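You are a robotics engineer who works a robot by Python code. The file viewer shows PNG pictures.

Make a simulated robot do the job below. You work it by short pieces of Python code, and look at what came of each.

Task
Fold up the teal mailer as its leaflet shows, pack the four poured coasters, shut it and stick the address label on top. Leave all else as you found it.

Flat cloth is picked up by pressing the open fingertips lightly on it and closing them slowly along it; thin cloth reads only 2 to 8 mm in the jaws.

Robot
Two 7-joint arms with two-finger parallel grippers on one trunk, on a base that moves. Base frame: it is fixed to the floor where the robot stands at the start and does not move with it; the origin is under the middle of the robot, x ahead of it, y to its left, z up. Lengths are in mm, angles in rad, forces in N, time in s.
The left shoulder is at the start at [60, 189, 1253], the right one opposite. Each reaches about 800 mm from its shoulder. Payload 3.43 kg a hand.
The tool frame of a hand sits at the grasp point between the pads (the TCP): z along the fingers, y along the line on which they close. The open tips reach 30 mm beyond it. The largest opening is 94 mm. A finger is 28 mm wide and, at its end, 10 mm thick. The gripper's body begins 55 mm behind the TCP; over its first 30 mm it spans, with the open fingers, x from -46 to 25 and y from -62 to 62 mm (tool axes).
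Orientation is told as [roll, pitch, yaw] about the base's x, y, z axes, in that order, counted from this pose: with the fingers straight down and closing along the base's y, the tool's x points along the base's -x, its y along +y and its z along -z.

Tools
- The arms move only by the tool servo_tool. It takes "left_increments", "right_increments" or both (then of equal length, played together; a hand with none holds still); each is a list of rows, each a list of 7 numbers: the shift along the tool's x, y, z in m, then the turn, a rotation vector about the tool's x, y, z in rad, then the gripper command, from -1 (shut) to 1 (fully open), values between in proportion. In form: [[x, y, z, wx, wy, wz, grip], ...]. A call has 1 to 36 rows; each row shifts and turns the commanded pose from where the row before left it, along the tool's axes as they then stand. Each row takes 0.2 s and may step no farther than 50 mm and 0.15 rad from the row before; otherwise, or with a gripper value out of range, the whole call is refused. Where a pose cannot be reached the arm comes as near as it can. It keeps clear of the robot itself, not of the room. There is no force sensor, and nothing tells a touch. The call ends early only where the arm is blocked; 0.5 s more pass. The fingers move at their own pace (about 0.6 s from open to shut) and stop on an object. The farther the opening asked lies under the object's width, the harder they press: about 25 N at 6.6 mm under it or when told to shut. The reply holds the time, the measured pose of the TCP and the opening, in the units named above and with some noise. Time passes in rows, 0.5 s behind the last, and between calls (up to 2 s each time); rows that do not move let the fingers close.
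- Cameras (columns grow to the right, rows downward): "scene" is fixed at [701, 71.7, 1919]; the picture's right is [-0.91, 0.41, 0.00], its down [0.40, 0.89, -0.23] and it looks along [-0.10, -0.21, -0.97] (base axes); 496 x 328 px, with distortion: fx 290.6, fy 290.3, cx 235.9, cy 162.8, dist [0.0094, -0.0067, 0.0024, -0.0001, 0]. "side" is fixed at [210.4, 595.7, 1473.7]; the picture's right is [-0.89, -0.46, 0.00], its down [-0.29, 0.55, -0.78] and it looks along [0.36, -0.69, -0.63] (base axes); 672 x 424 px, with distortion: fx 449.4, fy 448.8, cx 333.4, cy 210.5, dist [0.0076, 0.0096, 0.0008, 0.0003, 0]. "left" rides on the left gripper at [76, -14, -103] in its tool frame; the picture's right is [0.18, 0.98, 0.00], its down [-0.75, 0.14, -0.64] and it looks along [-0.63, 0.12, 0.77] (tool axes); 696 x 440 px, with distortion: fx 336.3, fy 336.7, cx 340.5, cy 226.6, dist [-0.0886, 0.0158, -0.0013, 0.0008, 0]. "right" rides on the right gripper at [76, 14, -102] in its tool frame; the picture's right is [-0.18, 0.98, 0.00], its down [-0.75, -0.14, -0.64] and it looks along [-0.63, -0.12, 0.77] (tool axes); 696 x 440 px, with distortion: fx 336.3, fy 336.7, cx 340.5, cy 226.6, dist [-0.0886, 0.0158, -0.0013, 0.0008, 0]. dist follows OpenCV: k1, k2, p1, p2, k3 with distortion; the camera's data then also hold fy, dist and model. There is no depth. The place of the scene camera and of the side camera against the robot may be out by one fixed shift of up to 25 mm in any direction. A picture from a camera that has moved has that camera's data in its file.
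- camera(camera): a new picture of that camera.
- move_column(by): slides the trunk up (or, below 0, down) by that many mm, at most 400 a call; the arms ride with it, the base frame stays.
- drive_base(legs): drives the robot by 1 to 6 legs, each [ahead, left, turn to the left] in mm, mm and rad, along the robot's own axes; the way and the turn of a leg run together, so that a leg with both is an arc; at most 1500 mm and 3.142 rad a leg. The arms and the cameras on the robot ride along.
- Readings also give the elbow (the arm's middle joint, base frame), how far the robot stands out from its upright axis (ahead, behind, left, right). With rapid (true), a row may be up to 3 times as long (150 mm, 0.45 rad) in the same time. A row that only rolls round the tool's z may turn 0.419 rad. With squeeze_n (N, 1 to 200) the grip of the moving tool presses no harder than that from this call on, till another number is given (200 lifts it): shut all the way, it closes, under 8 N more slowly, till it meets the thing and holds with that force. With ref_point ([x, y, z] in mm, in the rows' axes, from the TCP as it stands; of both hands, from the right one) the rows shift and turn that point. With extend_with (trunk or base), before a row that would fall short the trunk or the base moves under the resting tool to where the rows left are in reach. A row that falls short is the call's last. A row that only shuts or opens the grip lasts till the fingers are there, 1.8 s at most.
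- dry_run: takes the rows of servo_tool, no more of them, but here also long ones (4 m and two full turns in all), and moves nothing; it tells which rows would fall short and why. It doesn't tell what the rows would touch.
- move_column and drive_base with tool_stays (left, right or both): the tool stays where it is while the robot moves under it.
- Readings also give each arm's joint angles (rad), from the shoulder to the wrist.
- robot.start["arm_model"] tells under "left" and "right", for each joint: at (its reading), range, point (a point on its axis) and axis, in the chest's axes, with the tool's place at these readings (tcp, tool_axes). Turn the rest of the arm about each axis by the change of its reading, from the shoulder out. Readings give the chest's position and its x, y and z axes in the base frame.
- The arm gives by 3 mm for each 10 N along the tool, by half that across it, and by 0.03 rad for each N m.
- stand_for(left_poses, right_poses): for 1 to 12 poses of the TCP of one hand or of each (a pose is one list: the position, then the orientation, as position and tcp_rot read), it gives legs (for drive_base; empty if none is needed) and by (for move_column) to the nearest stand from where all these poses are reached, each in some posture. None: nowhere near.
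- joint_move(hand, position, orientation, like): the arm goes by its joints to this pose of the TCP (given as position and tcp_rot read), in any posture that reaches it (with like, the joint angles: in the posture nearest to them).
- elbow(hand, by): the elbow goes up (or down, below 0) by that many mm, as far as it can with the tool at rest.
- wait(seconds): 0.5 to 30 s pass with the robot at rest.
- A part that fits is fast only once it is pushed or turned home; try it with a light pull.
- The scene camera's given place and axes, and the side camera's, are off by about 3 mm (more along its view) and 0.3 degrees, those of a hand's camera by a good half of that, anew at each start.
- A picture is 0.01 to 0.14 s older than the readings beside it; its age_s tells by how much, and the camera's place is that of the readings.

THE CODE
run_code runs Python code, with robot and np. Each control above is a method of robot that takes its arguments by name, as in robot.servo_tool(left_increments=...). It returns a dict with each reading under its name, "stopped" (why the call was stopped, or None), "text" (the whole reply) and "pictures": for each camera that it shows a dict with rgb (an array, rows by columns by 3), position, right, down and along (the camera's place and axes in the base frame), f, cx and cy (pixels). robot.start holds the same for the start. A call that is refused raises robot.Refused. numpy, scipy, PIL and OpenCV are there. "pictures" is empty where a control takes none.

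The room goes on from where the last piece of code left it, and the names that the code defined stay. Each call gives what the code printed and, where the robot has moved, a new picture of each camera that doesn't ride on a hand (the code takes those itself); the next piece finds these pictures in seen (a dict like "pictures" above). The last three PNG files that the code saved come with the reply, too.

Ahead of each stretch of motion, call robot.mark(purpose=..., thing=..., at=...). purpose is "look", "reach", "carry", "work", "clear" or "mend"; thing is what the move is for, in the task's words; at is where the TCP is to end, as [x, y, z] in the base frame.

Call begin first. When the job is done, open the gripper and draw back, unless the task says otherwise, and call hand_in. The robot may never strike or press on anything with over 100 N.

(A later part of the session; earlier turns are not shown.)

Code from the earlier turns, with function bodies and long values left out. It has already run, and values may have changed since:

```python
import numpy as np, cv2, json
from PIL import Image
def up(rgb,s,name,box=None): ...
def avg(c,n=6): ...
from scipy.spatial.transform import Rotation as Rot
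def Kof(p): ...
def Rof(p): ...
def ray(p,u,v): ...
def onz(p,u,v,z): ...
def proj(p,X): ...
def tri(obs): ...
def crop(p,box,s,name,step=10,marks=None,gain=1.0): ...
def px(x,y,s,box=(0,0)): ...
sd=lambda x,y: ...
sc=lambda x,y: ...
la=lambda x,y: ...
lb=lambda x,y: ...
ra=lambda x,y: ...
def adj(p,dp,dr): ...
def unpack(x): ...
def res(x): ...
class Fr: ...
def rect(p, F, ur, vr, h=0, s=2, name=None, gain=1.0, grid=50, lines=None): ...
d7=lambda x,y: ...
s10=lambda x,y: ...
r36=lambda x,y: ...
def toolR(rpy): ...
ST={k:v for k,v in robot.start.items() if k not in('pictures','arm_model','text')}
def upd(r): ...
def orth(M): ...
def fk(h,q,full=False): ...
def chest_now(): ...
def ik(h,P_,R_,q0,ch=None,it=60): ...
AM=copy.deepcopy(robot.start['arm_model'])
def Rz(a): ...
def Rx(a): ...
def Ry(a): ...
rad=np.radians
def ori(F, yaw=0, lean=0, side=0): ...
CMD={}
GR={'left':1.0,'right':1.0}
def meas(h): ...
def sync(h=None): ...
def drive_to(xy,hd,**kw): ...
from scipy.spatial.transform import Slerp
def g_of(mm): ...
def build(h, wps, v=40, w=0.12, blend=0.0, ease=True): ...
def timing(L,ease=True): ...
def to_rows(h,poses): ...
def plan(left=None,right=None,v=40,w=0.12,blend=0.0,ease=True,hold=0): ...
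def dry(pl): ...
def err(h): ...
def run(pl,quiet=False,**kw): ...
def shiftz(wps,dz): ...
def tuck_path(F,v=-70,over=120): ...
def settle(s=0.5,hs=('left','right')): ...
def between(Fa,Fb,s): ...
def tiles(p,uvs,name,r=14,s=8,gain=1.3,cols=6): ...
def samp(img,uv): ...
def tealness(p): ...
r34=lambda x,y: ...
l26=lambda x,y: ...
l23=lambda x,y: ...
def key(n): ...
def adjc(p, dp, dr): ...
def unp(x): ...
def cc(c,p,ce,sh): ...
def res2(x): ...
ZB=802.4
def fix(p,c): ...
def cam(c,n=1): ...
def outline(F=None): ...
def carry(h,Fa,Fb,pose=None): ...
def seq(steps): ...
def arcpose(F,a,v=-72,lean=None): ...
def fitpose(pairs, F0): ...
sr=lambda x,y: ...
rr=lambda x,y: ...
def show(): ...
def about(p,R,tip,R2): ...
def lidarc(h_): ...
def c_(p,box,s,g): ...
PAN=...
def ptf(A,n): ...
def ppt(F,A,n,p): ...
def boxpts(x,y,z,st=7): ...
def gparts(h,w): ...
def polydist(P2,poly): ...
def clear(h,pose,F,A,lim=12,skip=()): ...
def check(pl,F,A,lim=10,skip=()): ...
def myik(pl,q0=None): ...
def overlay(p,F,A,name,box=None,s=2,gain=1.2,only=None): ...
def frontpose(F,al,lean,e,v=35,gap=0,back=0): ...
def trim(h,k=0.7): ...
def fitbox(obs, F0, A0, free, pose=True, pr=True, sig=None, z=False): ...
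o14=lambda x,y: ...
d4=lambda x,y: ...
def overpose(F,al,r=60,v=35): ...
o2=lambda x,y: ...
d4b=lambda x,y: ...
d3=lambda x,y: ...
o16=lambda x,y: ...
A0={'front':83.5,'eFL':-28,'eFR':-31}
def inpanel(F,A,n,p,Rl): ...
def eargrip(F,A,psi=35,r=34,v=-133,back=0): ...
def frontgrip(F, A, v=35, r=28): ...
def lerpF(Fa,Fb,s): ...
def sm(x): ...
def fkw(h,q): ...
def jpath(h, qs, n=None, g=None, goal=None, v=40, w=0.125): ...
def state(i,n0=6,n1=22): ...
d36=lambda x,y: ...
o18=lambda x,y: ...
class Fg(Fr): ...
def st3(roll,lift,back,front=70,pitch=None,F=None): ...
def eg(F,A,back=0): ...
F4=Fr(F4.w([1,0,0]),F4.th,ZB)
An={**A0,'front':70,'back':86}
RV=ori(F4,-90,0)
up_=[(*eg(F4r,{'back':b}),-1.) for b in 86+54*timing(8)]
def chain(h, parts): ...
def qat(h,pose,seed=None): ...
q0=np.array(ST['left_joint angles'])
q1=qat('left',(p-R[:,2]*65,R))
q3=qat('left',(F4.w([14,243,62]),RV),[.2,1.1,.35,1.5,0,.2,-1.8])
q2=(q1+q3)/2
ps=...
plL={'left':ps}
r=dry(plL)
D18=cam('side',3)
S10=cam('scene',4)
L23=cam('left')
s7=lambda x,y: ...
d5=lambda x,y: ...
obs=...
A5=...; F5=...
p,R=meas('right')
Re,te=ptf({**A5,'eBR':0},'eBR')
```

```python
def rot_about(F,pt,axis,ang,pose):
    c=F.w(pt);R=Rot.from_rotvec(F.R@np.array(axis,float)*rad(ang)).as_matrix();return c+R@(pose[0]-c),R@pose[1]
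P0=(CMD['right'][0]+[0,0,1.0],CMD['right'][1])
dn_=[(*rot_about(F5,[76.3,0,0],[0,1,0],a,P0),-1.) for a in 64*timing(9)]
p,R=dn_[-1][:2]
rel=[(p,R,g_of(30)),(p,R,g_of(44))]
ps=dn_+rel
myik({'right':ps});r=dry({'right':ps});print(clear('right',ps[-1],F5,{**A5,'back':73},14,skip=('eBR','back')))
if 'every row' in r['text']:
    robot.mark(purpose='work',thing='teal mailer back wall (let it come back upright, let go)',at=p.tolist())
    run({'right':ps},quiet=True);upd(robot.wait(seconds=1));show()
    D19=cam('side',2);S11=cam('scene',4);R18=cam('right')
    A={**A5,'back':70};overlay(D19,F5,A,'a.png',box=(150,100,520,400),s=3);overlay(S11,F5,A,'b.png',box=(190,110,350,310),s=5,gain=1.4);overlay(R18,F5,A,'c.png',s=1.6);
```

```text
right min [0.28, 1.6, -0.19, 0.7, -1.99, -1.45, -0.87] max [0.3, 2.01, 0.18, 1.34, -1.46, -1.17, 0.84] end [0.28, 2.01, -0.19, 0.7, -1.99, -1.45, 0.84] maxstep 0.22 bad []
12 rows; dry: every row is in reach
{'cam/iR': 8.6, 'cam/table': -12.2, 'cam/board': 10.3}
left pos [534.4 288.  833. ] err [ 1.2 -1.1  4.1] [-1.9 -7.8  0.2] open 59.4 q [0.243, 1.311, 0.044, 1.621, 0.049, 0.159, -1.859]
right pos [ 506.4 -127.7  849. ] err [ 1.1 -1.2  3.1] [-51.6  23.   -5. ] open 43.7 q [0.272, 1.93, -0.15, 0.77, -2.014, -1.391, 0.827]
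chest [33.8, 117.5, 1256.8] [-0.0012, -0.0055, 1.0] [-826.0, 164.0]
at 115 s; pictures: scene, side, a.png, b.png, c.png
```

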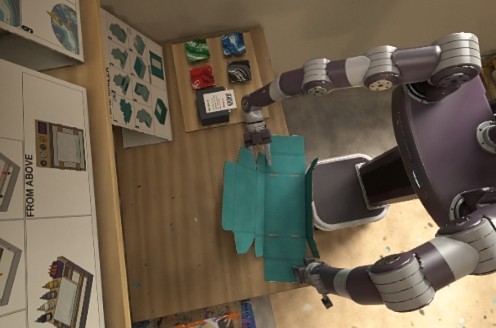

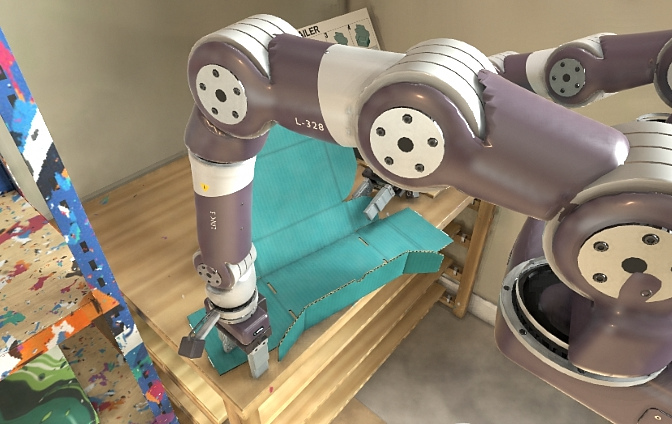

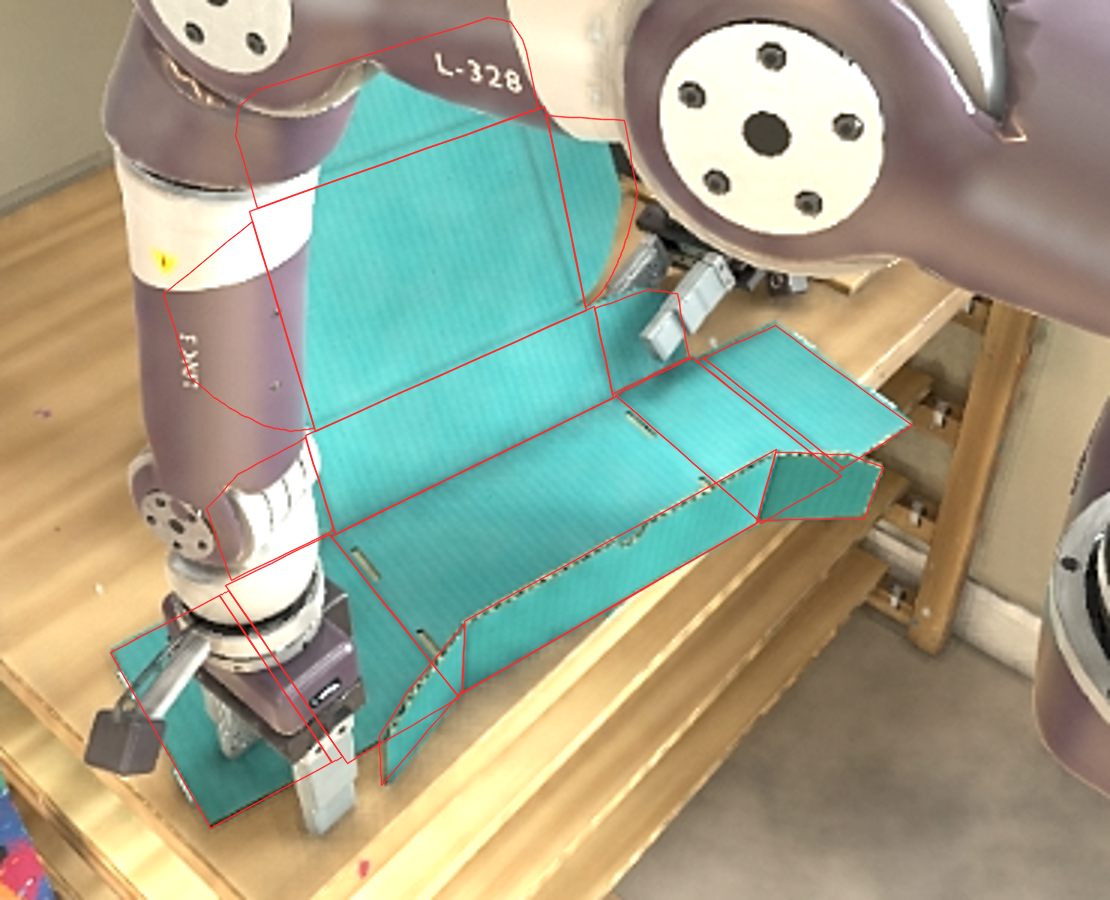

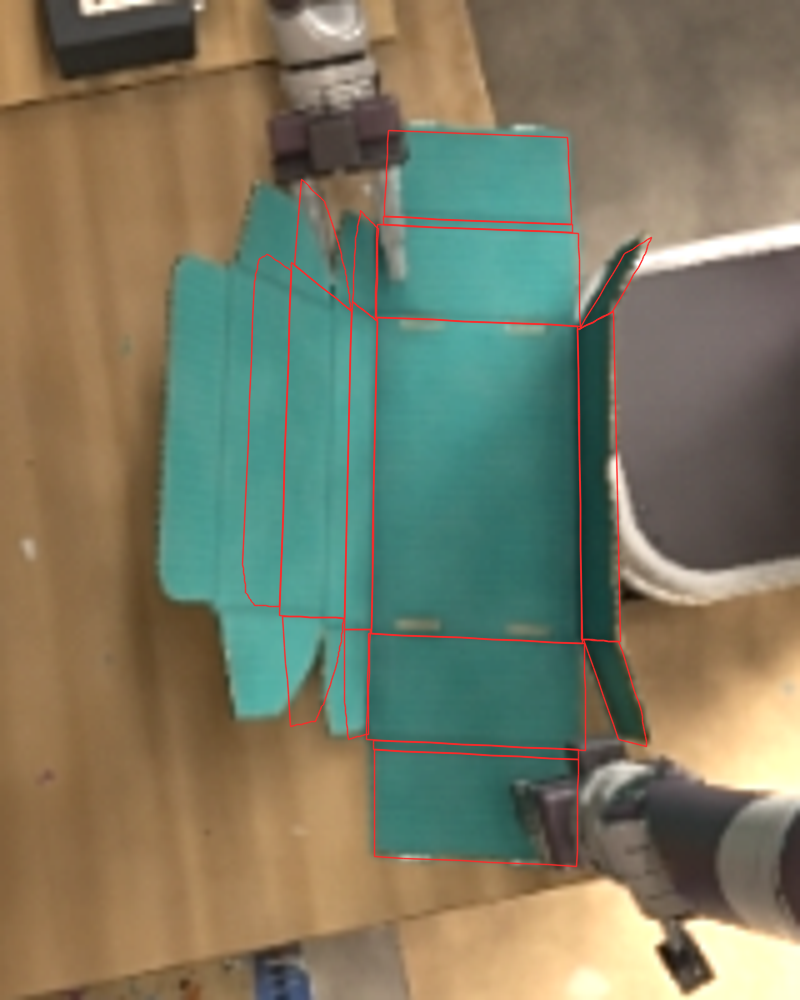

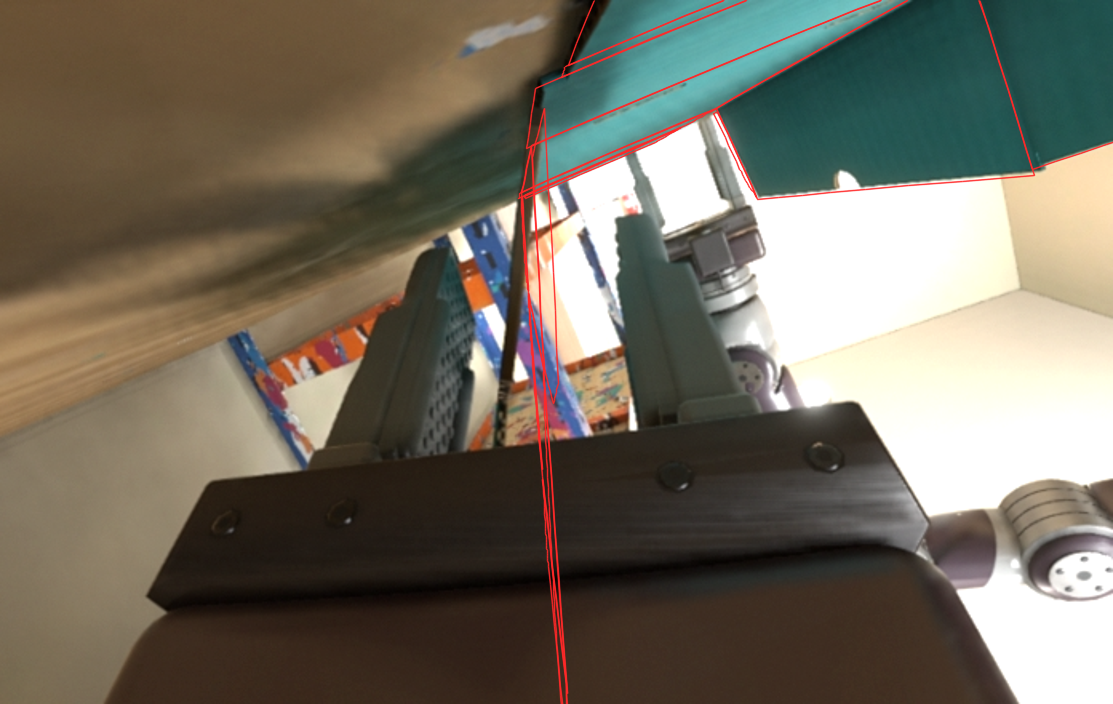

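```python
import inspect
print(A5, F5.c, np.degrees(F5.th))
print(PAN.keys())
```

```text
{'front': np.float64(83.32731812880371), 'eFL': np.float64(-19.94324091776857), 'eFR': np.float64(-30.99435332654863), 'back': np.float64(137.64653529014598), 'lid': np.float64(0.7918014746656103), 'tuck': np.float64(-1.2055593152641484), 'dR': np.float64(-3.679884424698726), 'oR': np.float64(-0.14369514458071467)} [494.5  61.1 802.4] -27.000774833676605
dict_keys(['floor', 'front', 'back', 'lid', 'tuck', 'eFL', 'eBL', 'dL', 'oL', 'sL', 'iL', 'eFR', 'eBR', 'dR', 'oR', 'sR', 'iR'])
at 115 s; pictures: none, as the robot has not moved
```

```python
A5['back']=59
D20=cam('side',4);S20=cam('scene',4);R20=cam('right',2);L20=cam('left',2)
overlay(D20,F5,A5,'a.png',s=2);overlay(S20,F5,A5,'b.png',s=3)
Image.fromarray(np.hstack([overlay(L20,F5,A5,None,s=1.2),overlay(R20,F5,A5,None,s=1.2)])).save('c.png')
show()
```

```text
left pos [534.4 288.  833. ] err [ 1.2 -1.1  4.1] [-1.9 -7.8  0.2] open 59.4 q [0.243, 1.311, 0.044, 1.621, 0.049, 0.159, -1.859]
right pos [ 506.4 -127.7  849. ] err [ 1.1 -1.2  3.1] [-51.6  23.   -5. ] open 43.7 q [0.272, 1.93, -0.15, 0.77, -2.014, -1.391, 0.827]
chest [33.8, 117.5, 1256.8] [-0.0012, -0.0055, 1.0] [-826.0, 164.0]
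at 115 s; pictures: a.png, b.png, c.png
```

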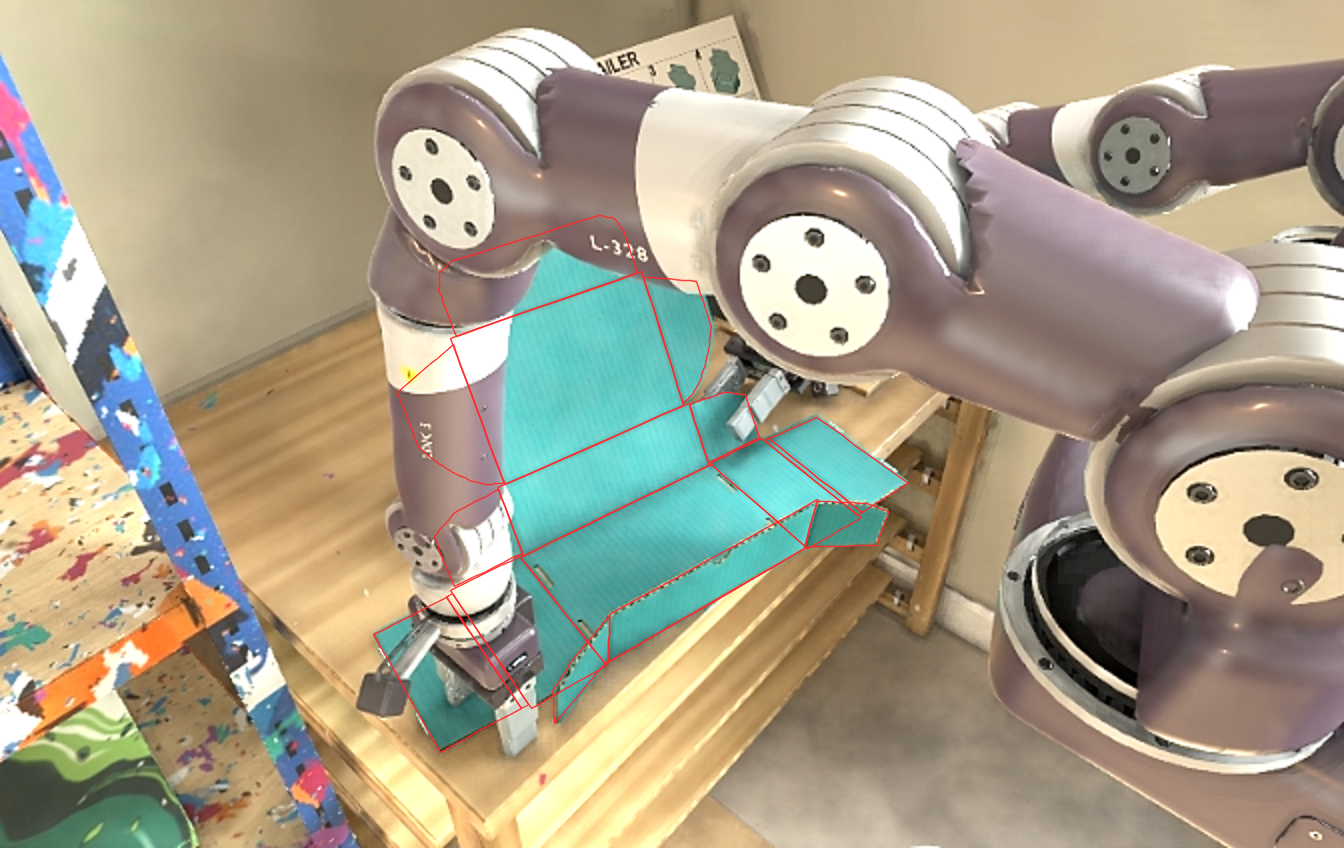

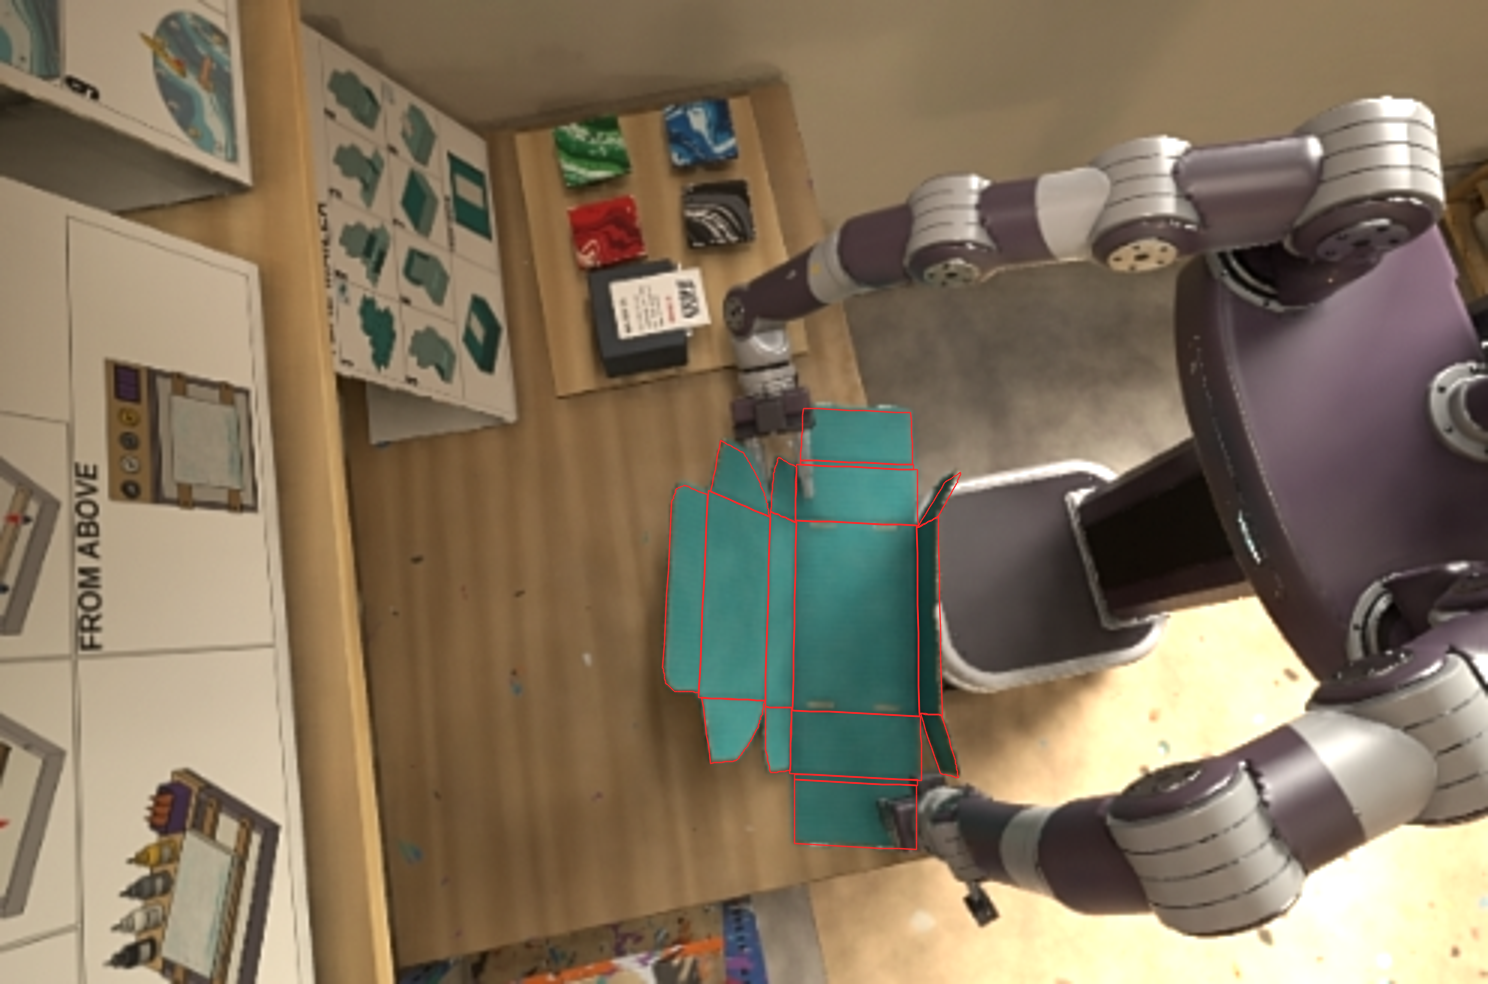

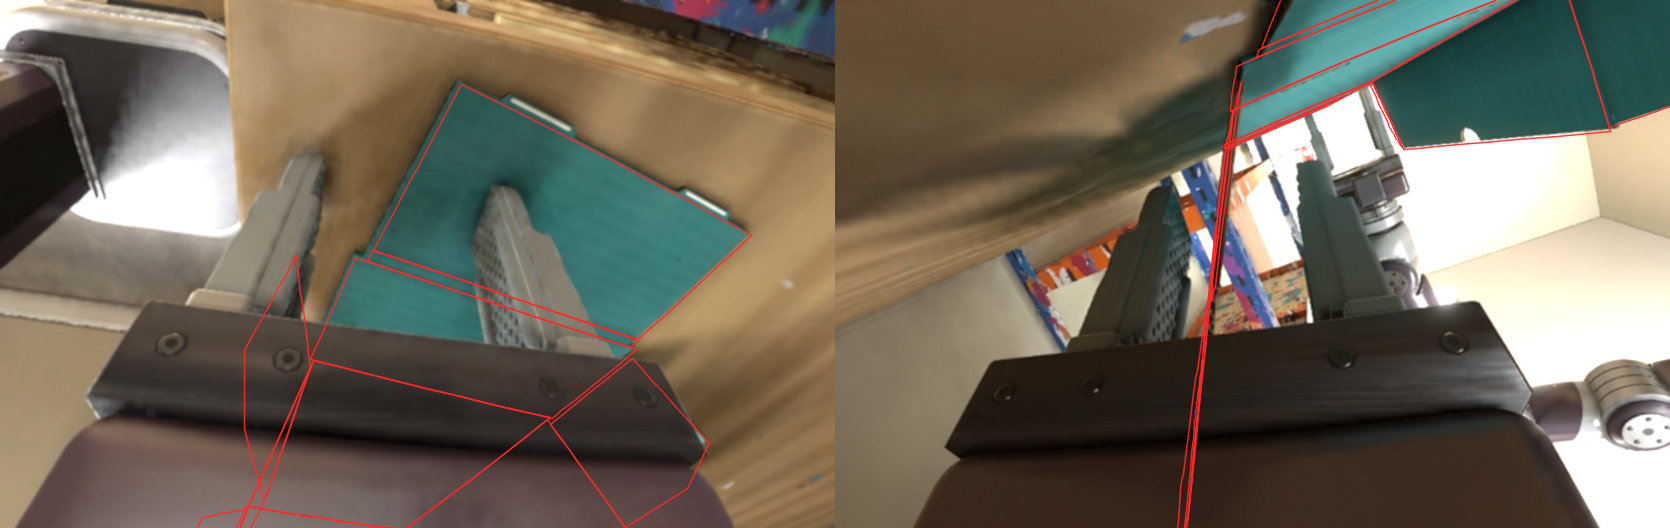

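```python
print(np.round(AM['right']['range'],2).tolist(),np.round(AM['left']['range'],2).tolist())
for h in CMD:
    p,R=CMD[h];print(h,F5.l(p),'tip',F5.l(p+R[:,2]*29.5),'\n',(F5.R.T@R).round(2))
A5.update(lid=0,dR=0,tuck=0,oR=0)
Rk,tk=ptf(A5,'eBR');p,R=meas('right');print('tip in ear coords',(F5.l(p+R[:,2]*29.5)-tk)@Rk,(Rk.T@F5.R.T@R).round(2))
def touch(F,A,k,pt,R,w,fing,face=-1,gap=0):
    # TCP such that the finger tip (fing=+1/-1, 0: both shut) touches panel k at pt on its outer (face=-1) or inner face
    Rk,tk=ptf(A,k);n=F.R@Rk[:,2]*face;P0=ppt(F,A,k,[pt[0],pt[1],-1.9 if face<0 else 0])
    c=np.array([0,fing*(w/2+5),29.5]);hy=5 if fing else w/2+10
    nt=R.T@n;sup=np.sqrt((14*nt[0])**2+1)+np.sqrt((hy*nt[1])**2+1)-1
    return P0+n*(sup+gap)-R@c
```

```text
[[-2.25, 2.25], [-0.31, 2.71], [-0.45, 1.66], [0.03, 2.57], [-2.86, 2.86], [-2.01, 0.96], [-3.0, 3.0]] [[-2.25, 2.25], [-0.31, 2.71], [-0.45, 1.66], [0.03, 2.57], [-2.86, 2.86], [-2.01, 0.96], [-3.0, 3.0]]
left [-69.  220.7  26.5] tip [-69.  220.7  -3. ] 
 [[-0.2  1.   0. ]
 [ 1.   0.2  0. ]
 [ 0.   0.  -1. ]]
right [  94.8 -162.3   43.5] tip [  88.4 -135.1   33.8] 
 [[-0.2 -1.  -0.2]
 [-0.4 -0.1  0.9]
 [-0.9  0.2 -0.3]]
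tip in ear coords [ 113.8 -136.3    6.5] [[-0.8 -0.3 -0.4]
 [-0.4 -0.1  0.9]
 [-0.3  0.9 -0. ]]
at 115 s; pictures: none, as the robot has not moved
```

```python
def sweep(F,A,k,keys,w,fing,wall):
    sgn=1 if k[1]=='B' else -1;sv=1 if k[2]=='L' else -1;out=[];As=[]
    for th,wa,r,d,R,gap in keys:
        B=dict(A);B[k]=th;B[wall]=wa;out.append((touch(F,B,k,(sgn*(76.3+r),sv*(114+d)),R,w,fing,gap=gap),R));As.append(B)
    return out,As
keys=[(0,59,36,44,ori(F5,90,-14,60),6),(30,62,28,50,ori(F5,90,-8,55),0),(60,63,22,50,ori(F5,90,-3,50),0),(90,60,20,50,ori(F5,90,0,47),0),(120,55,22,50,ori(F5,90,4,44),0),(148,51,26,50,ori(F5,90,7,41),0),(170,49,30,50,ori(F5,90,9,39),0)]
wps,As=sweep(F5,A5,'eBR',keys,44,-1,'back')
q=ST['right_joint angles']
for (p,R),B in zip(wps,As):
    q=qat('right',(p,R),q);print(B['eBR'],F5.l(p+R[:,2]*29.5),clear('right',(p,R,GR['right']),F5,B,14),q.round(2).tolist())
# left hold
RL=ori(F5,-90,0);pH=F5.w([-5,62,29.5-5])
plL=plan(left=[(CMD['left'][0]+[0,0,22],None),(F5.w([-12,205,50]),RL),(F5.w([-5,68,50]),RL),(F5.w([-5,62,38]),RL),(pH,RL,None,12)],blend=.5)
check(plL,F5,A5,12,skip=('floor','table','oL','iL','sL'));myik(plL);print(len(plL['left']))
```

```text
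0 [  83.9 -163.7   25. ] {'f-/eBR': 4.1, 'f-/table': 10.9, 'cam/table': -6.1, 'cam/board': -2.3} [0.3, 1.85, -0.13, 0.86, -2.13, -1.31, 0.68]
30 [  50.9 -167.1   33.2] {'f-/eBR': -0.7} [0.3, 1.55, 0.02, 1.31, -1.97, -1.04, 0.39]
60 [  26.8 -151.8   37.1] {'f-/eBR': -0.6} [0.24, 1.39, 0.12, 1.54, -1.72, -0.88, 0.15]
90 [  16.  -125.5   42.3] {'f-/eBR': 0.2} [0.14, 1.31, 0.18, 1.64, -1.49, -0.81, 0.02]
120 [ 22.9 -95.4  44.1] {'f-/eBR': -0.6} [0.03, 1.26, 0.21, 1.67, -1.27, -0.76, -0.07]
148 [ 41.9 -72.1  37.1] {'f-/eBR': -0.2} [-0.06, 1.27, 0.19, 1.62, -1.16, -0.69, -0.06]
170 [ 56.7 -63.5  30.3] {'f-/back': 7.6, 'f-/eBR': -0.6} [-0.09, 1.3, 0.18, 1.57, -1.1, -0.64, -0.06]
left min [-0.18, 1.28, -0.02, 1.51, 0.02, 0.19, -1.95] max [0.24, 1.37, 0.04, 1.64, 0.03, 0.32, -1.65] end [-0.18, 1.37, 0.01, 1.52, 0.02, 0.24, -1.65] maxstep 0.09 bad []
9
at 115 s; pictures: none, as the robot has not moved
```

```python
keys=[(0,59,44,44,ori(F5,90,-16,50),5),(30,62,32,50,ori(F5,90,-9,48),0),(60,63,22,50,ori(F5,90,-3,47),0),(90,60,20,50,ori(F5,90,0,46),0),(120,55,22,50,ori(F5,90,4,44),0),(148,51,26,50,ori(F5,90,7,41),0),(170,49,30,50,ori(F5,90,9,39),0)]
wps,As=sweep(F5,A5,'eBR',keys,44,-1,'back')
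q=ST['right_joint angles']
for (p,R),B in zip(wps,As):
    q=qat('right',(p,R),q);print(B['eBR'],F5.l(p+R[:,2]*29.5),clear('right',(p,R,GR['right']),F5,B,14),q.round(2).tolist())
plR=plan(right=[(CMD['right'][0]+[0,0,9],Slerp([0,1],Rot.from_matrix([CMD['right'][1],wps[0][1]]))(.3).as_matrix()),wps[0]],w=.1,blend=.5)
check(plR,F5,A5,14);print(len(plR['right']))
```

```text
0 [  86.9 -163.7   34.2] {'f-/eBR': 2.7} [0.25, 1.71, -0.12, 1.0, -2.24, -1.18, 0.78]
30 [  53.1 -167.3   37.2] {'f-/eBR': -0.7} [0.26, 1.48, 0.01, 1.38, -2.02, -0.94, 0.47]
60 [  26.9 -152.    37.1] {'f-/eBR': -0.6} [0.22, 1.36, 0.12, 1.57, -1.71, -0.82, 0.16]
90 [  16.  -125.7   42.3] {'f-/eBR': 0.2} [0.14, 1.3, 0.18, 1.65, -1.49, -0.8, 0.02]
120 [ 22.9 -95.4  44.1] {'f-/eBR': -0.6} [0.03, 1.26, 0.21, 1.67, -1.27, -0.76, -0.07]
148 [ 41.9 -72.1  37.1] {'f-/eBR': -0.2} [-0.06, 1.27, 0.2, 1.62, -1.16, -0.69, -0.06]
170 [ 56.7 -63.5  30.3] {'f-/back': 7.6, 'f-/eBR': -0.6} [-0.09, 1.29, 0.18, 1.57, -1.1, -0.64, -0.06]
right 0 {'f-/back': 13.1, 'f-/eBR': 5.3, 'cam/table': -12.1, 'cam/board': 10.0}
right 1 {'f-/eBR': 2.8, 'cam/table': 2.9, 'cam/board': 10.4}
right 2 {'f-/eBR': 2.6, 'cam/board': 12.4}
right 3 {'f-/eBR': 2.7}
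right 4 {'f-/eBR': 2.7}
5
at 115 s; pictures: none, as the robot has not moved
```

```python
keys[0]=(0,59,46,44,ori(F5,90,-16,50),9)
wps,As=sweep(F5,A5,'eBR',keys,44,-1,'back')
plR=plan(right=[(CMD['right'][0]+[0,0,9],Slerp([0,1],Rot.from_matrix([CMD['right'][1],wps[0][1]]))(.3).as_matrix()),wps[0]],w=.1,blend=.5)
n=len(plL['left']);pl={'left':plL['left'],'right':plR['right']+[plR['right'][-1]]*(n-len(plR['right']))}
print(clear('right',pl['right'][-1],F5,A5,14))
robot.mark(purpose='reach',thing='teal mailer: floor (left hand holds), back-right ear (right hand)',at=pH.tolist())
run(pl);settle()
D21=cam('side',3);S21=cam('scene',3);R21=cam('right',2);L21=cam('left',2)
overlay(S21,F5,A5,'b.png',box=(180,90,380,310),s=4)
Image.fromarray(np.hstack([overlay(L21,F5,A5,None,s=1.2),overlay(R21,F5,A5,None,s=1.2)])).save('c.png')
```

```text
{'f-/eBR': 6.7}
left err [ 2.7 -1.1  6.3] [ 2.2 -0.   2. ] open 58.8 q [-0.18, 1.33, 0.04, 1.51, 0.02, 0.25, -1.64]
right err [-1.3 -0.7  0.2] [ 1.4 -2.3  0.7] open 43.7 q [0.25, 1.71, -0.11, 0.99, -2.24, -1.19, 0.78]
 settled left err [ 2.7 -1.1  6.3] [ 2.2 -0.   2. ] open 58.8
 settled right err [-1.5 -0.8  0.2] [ 1.4 -2.3  0.7] open 43.7
at 118 s; pictures: scene, side, b.png, c.png
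```

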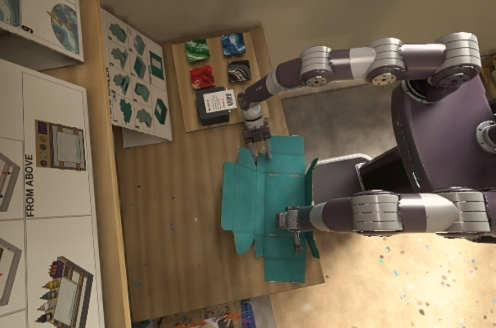

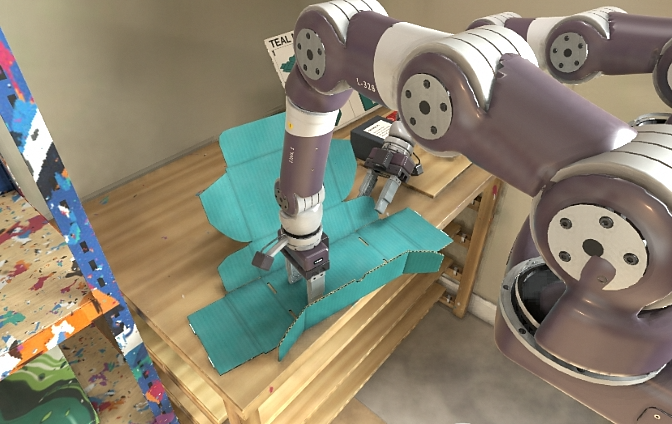

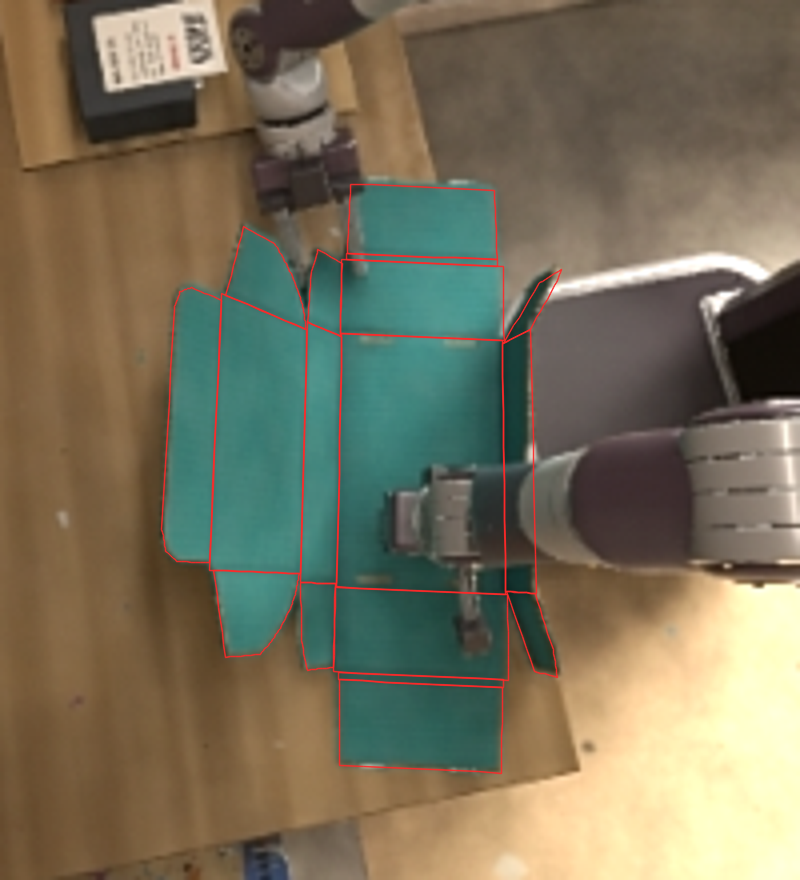

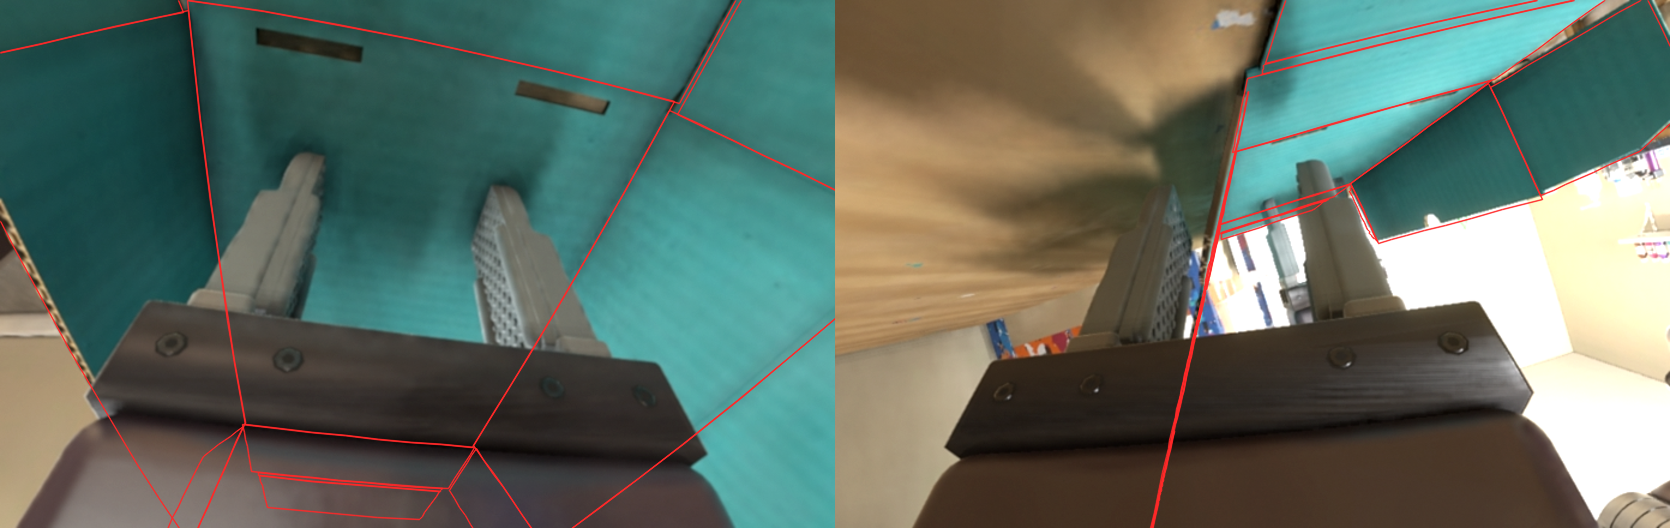

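```python
plR=plan(right=wps[1:],v=24,w=.1,blend=.5);print(len(plR['right']));myik(plR)
robot.mark(purpose='work',thing='back-right ear of the mailer',at=wps[-1][0].tolist())
run(plR);settle()
D22=cam('side',3);S22=cam('scene',3);R22=cam('right',2);L22=cam('left',2)
overlay(S22,F5,As[-1],'b.png',box=(180,90,380,310),s=4)
overlay(D22,F5,As[-1],'a.png',box=(180,100,480,330),s=4)
Image.fromarray(np.hstack([overlay(L22,F5,As[-1],None,s=1.2),overlay(R22,F5,As[-1],None,s=1.2)])).save('c.png')
```

```text
9
right min [-0.09, 1.25, -0.07, 1.11, -2.19, -1.11, -0.07] max [0.26, 1.63, 0.23, 1.66, -1.1, -0.64, 0.71] end [-0.09, 1.28, 0.2, 1.56, -1.1, -0.64, -0.06] maxstep 0.21 bad []
left err [ 2.7 -1.2  6.3] [ 2.2 -0.   2. ] open 58.8 q [-0.18, 1.33, 0.04, 1.51, 0.02, 0.26, -1.64]
right err [-2.2 -0.8  1.4] [ 3.2  1.1 -3.6] open 43.6 q [-0.09, 1.26, 0.24, 1.55, -1.1, -0.65, -0.06]
 settled left err [ 2.7 -1.2  6.3] [ 2.2 -0.   2. ] open 58.8
 settled right err [-2.3 -0.8  1.5] [ 2.4 -0.3 -2.9] open 43.6
at 121 s; pictures: scene, side, b.png, a.png, c.png
```

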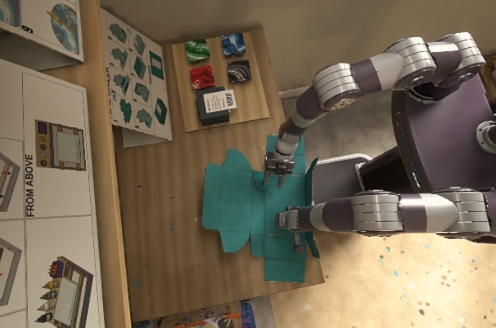

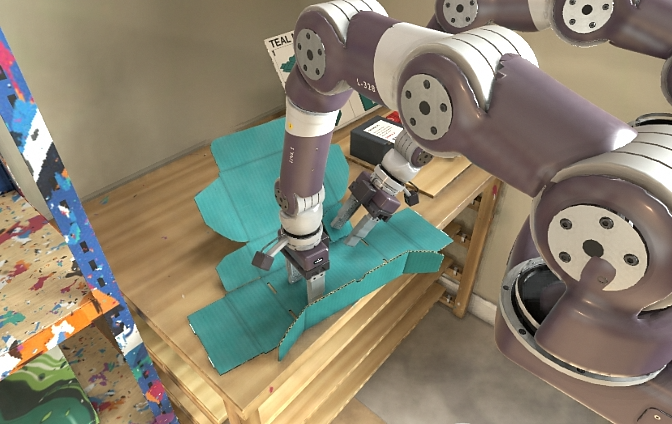

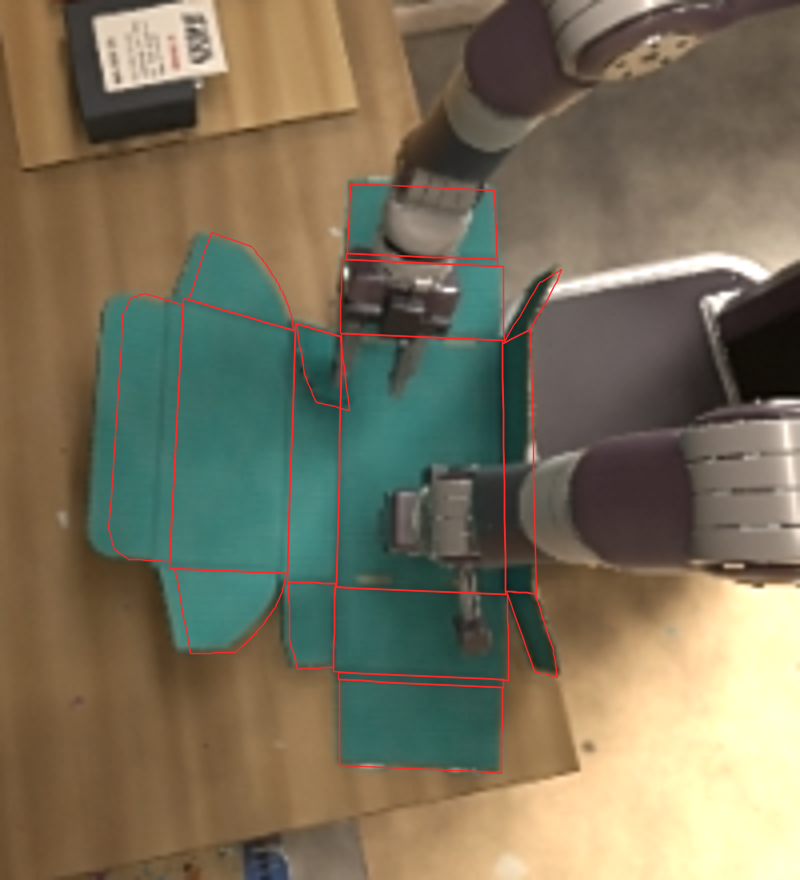

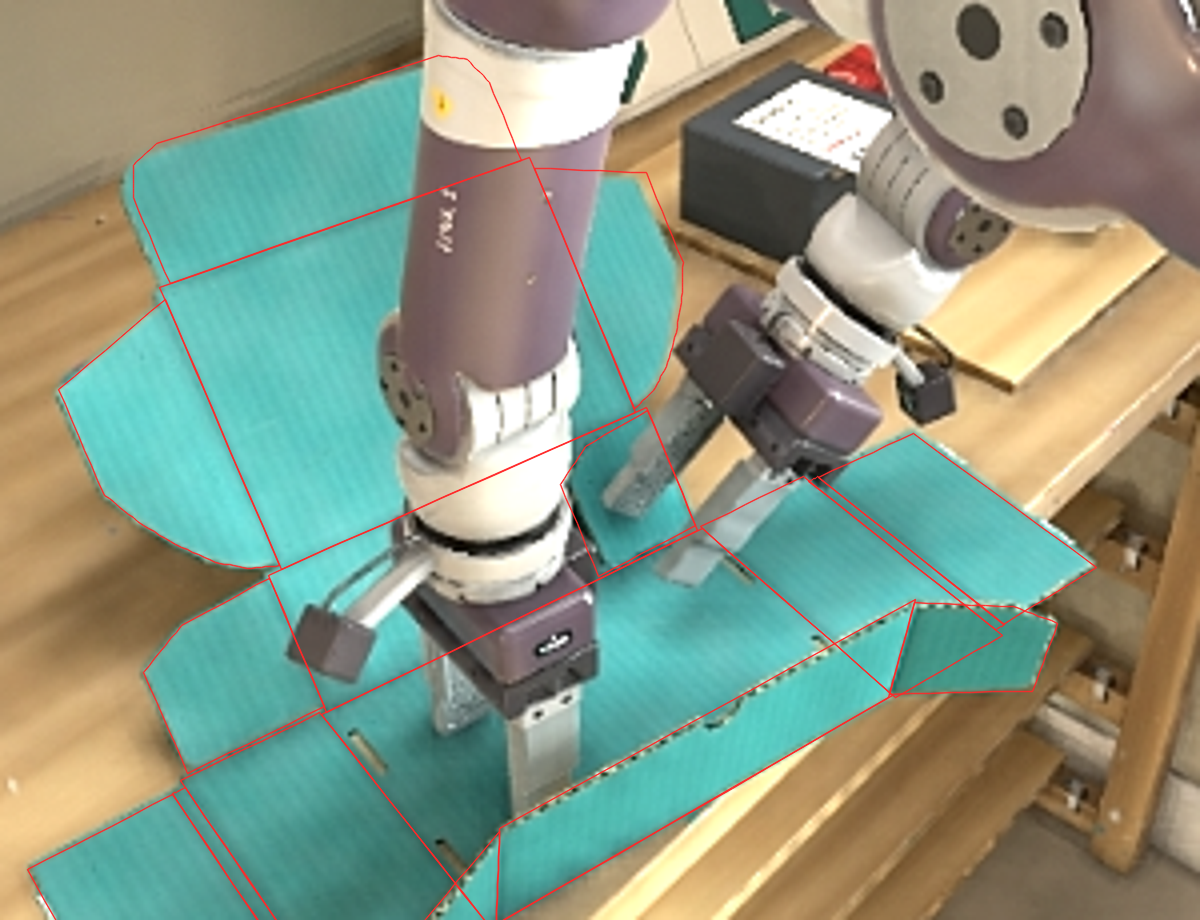

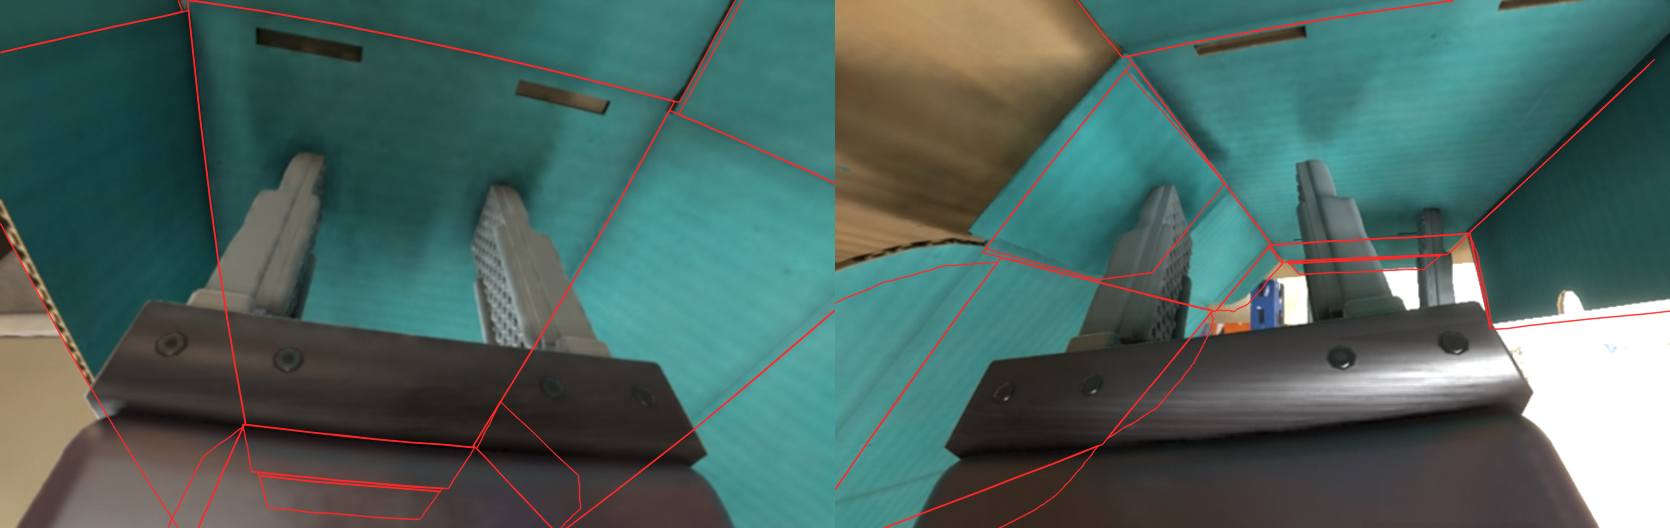

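```python
crop(R22,(90,20,400,260),4,'a.png',gain=1.3)
crop(D22,(290,180,400,270),9,'b.png',gain=1.1)
```

```text
at 121 s; pictures: a.png, b.png
```

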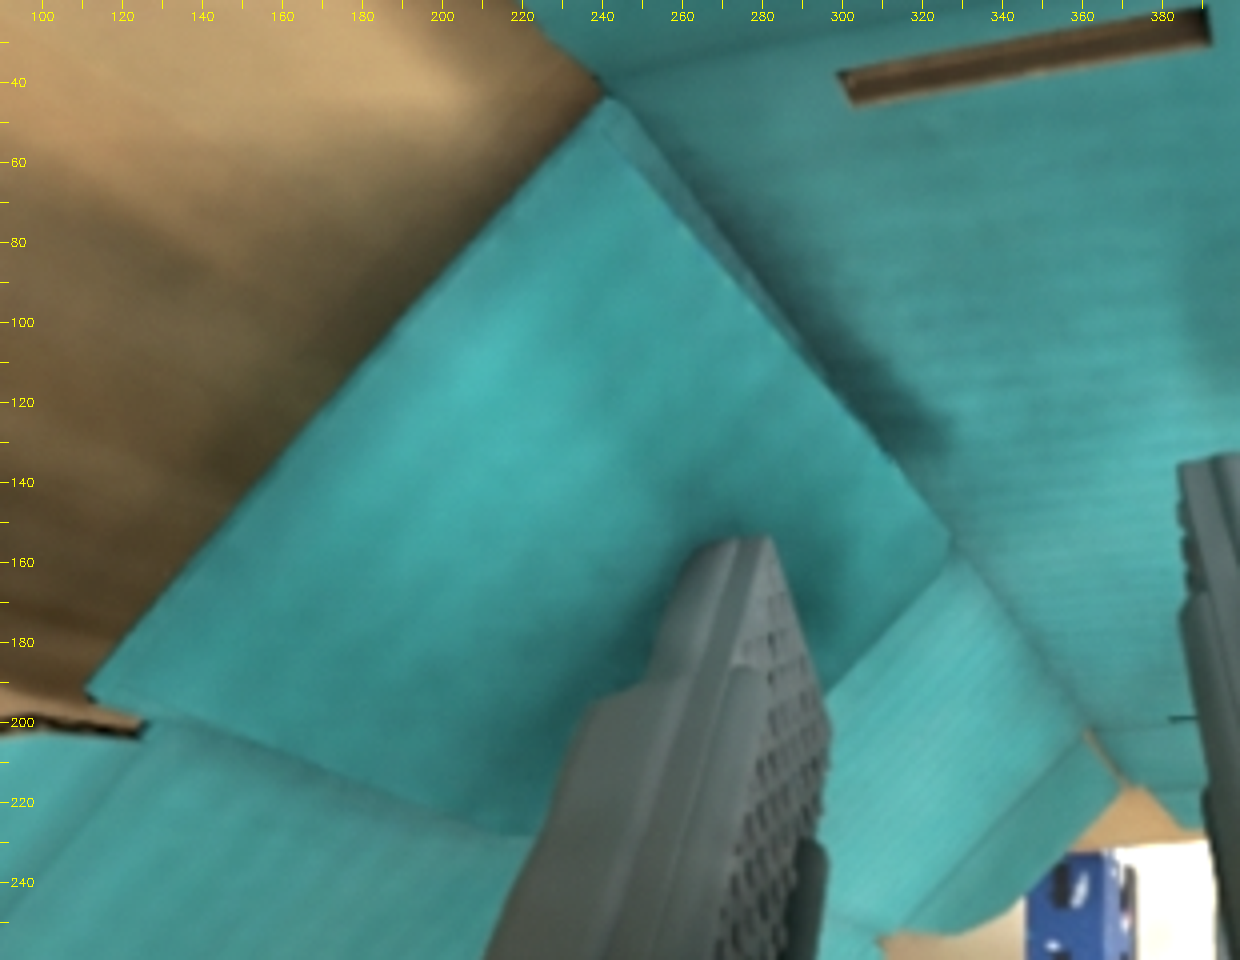

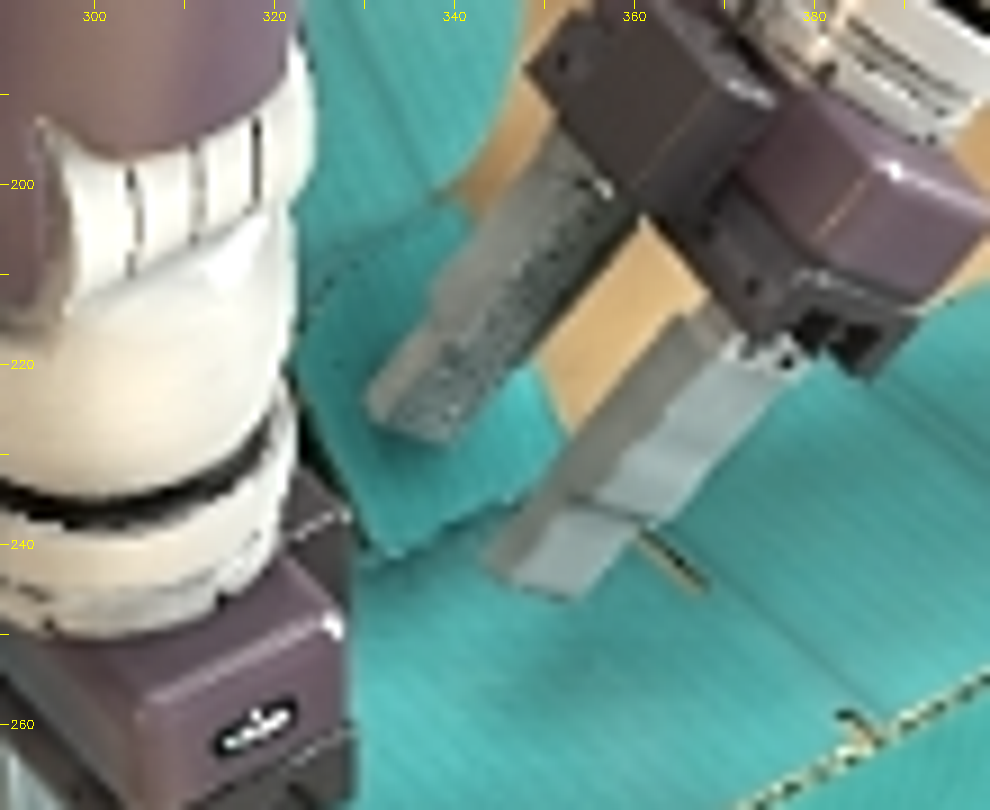

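```python
obs=[(R22,'eBR',(79.3,-186.2),(328,154)),(R22,'eBR',(147.5,-114),(111,192)),(R22,'eBR',(79.3,-114),(238,50)),(D22,'eBR',(79.3,-186.2),(333,241.7)),(R22,'lid',(149,-106.8),(126,203)),(R22,'floor',(76.3,-117),(240,39))]
F_,A_=fitbox(obs,F5,As[-1],['back','eBR'],sig=3)
```

```text
shift [-1.6 -4.3  0. ] turn 0.26 {'back': 44.4, 'eBR': 166.7} res [-0.1  0.4  0.4  2.4  0.4  0.5 -0.9  0.6 -0.9 -0.9 -0.1 -0.7] T [  73.2 -291.5    1.9] -13.2
at 121 s; pictures: none, as the robot has not moved
```

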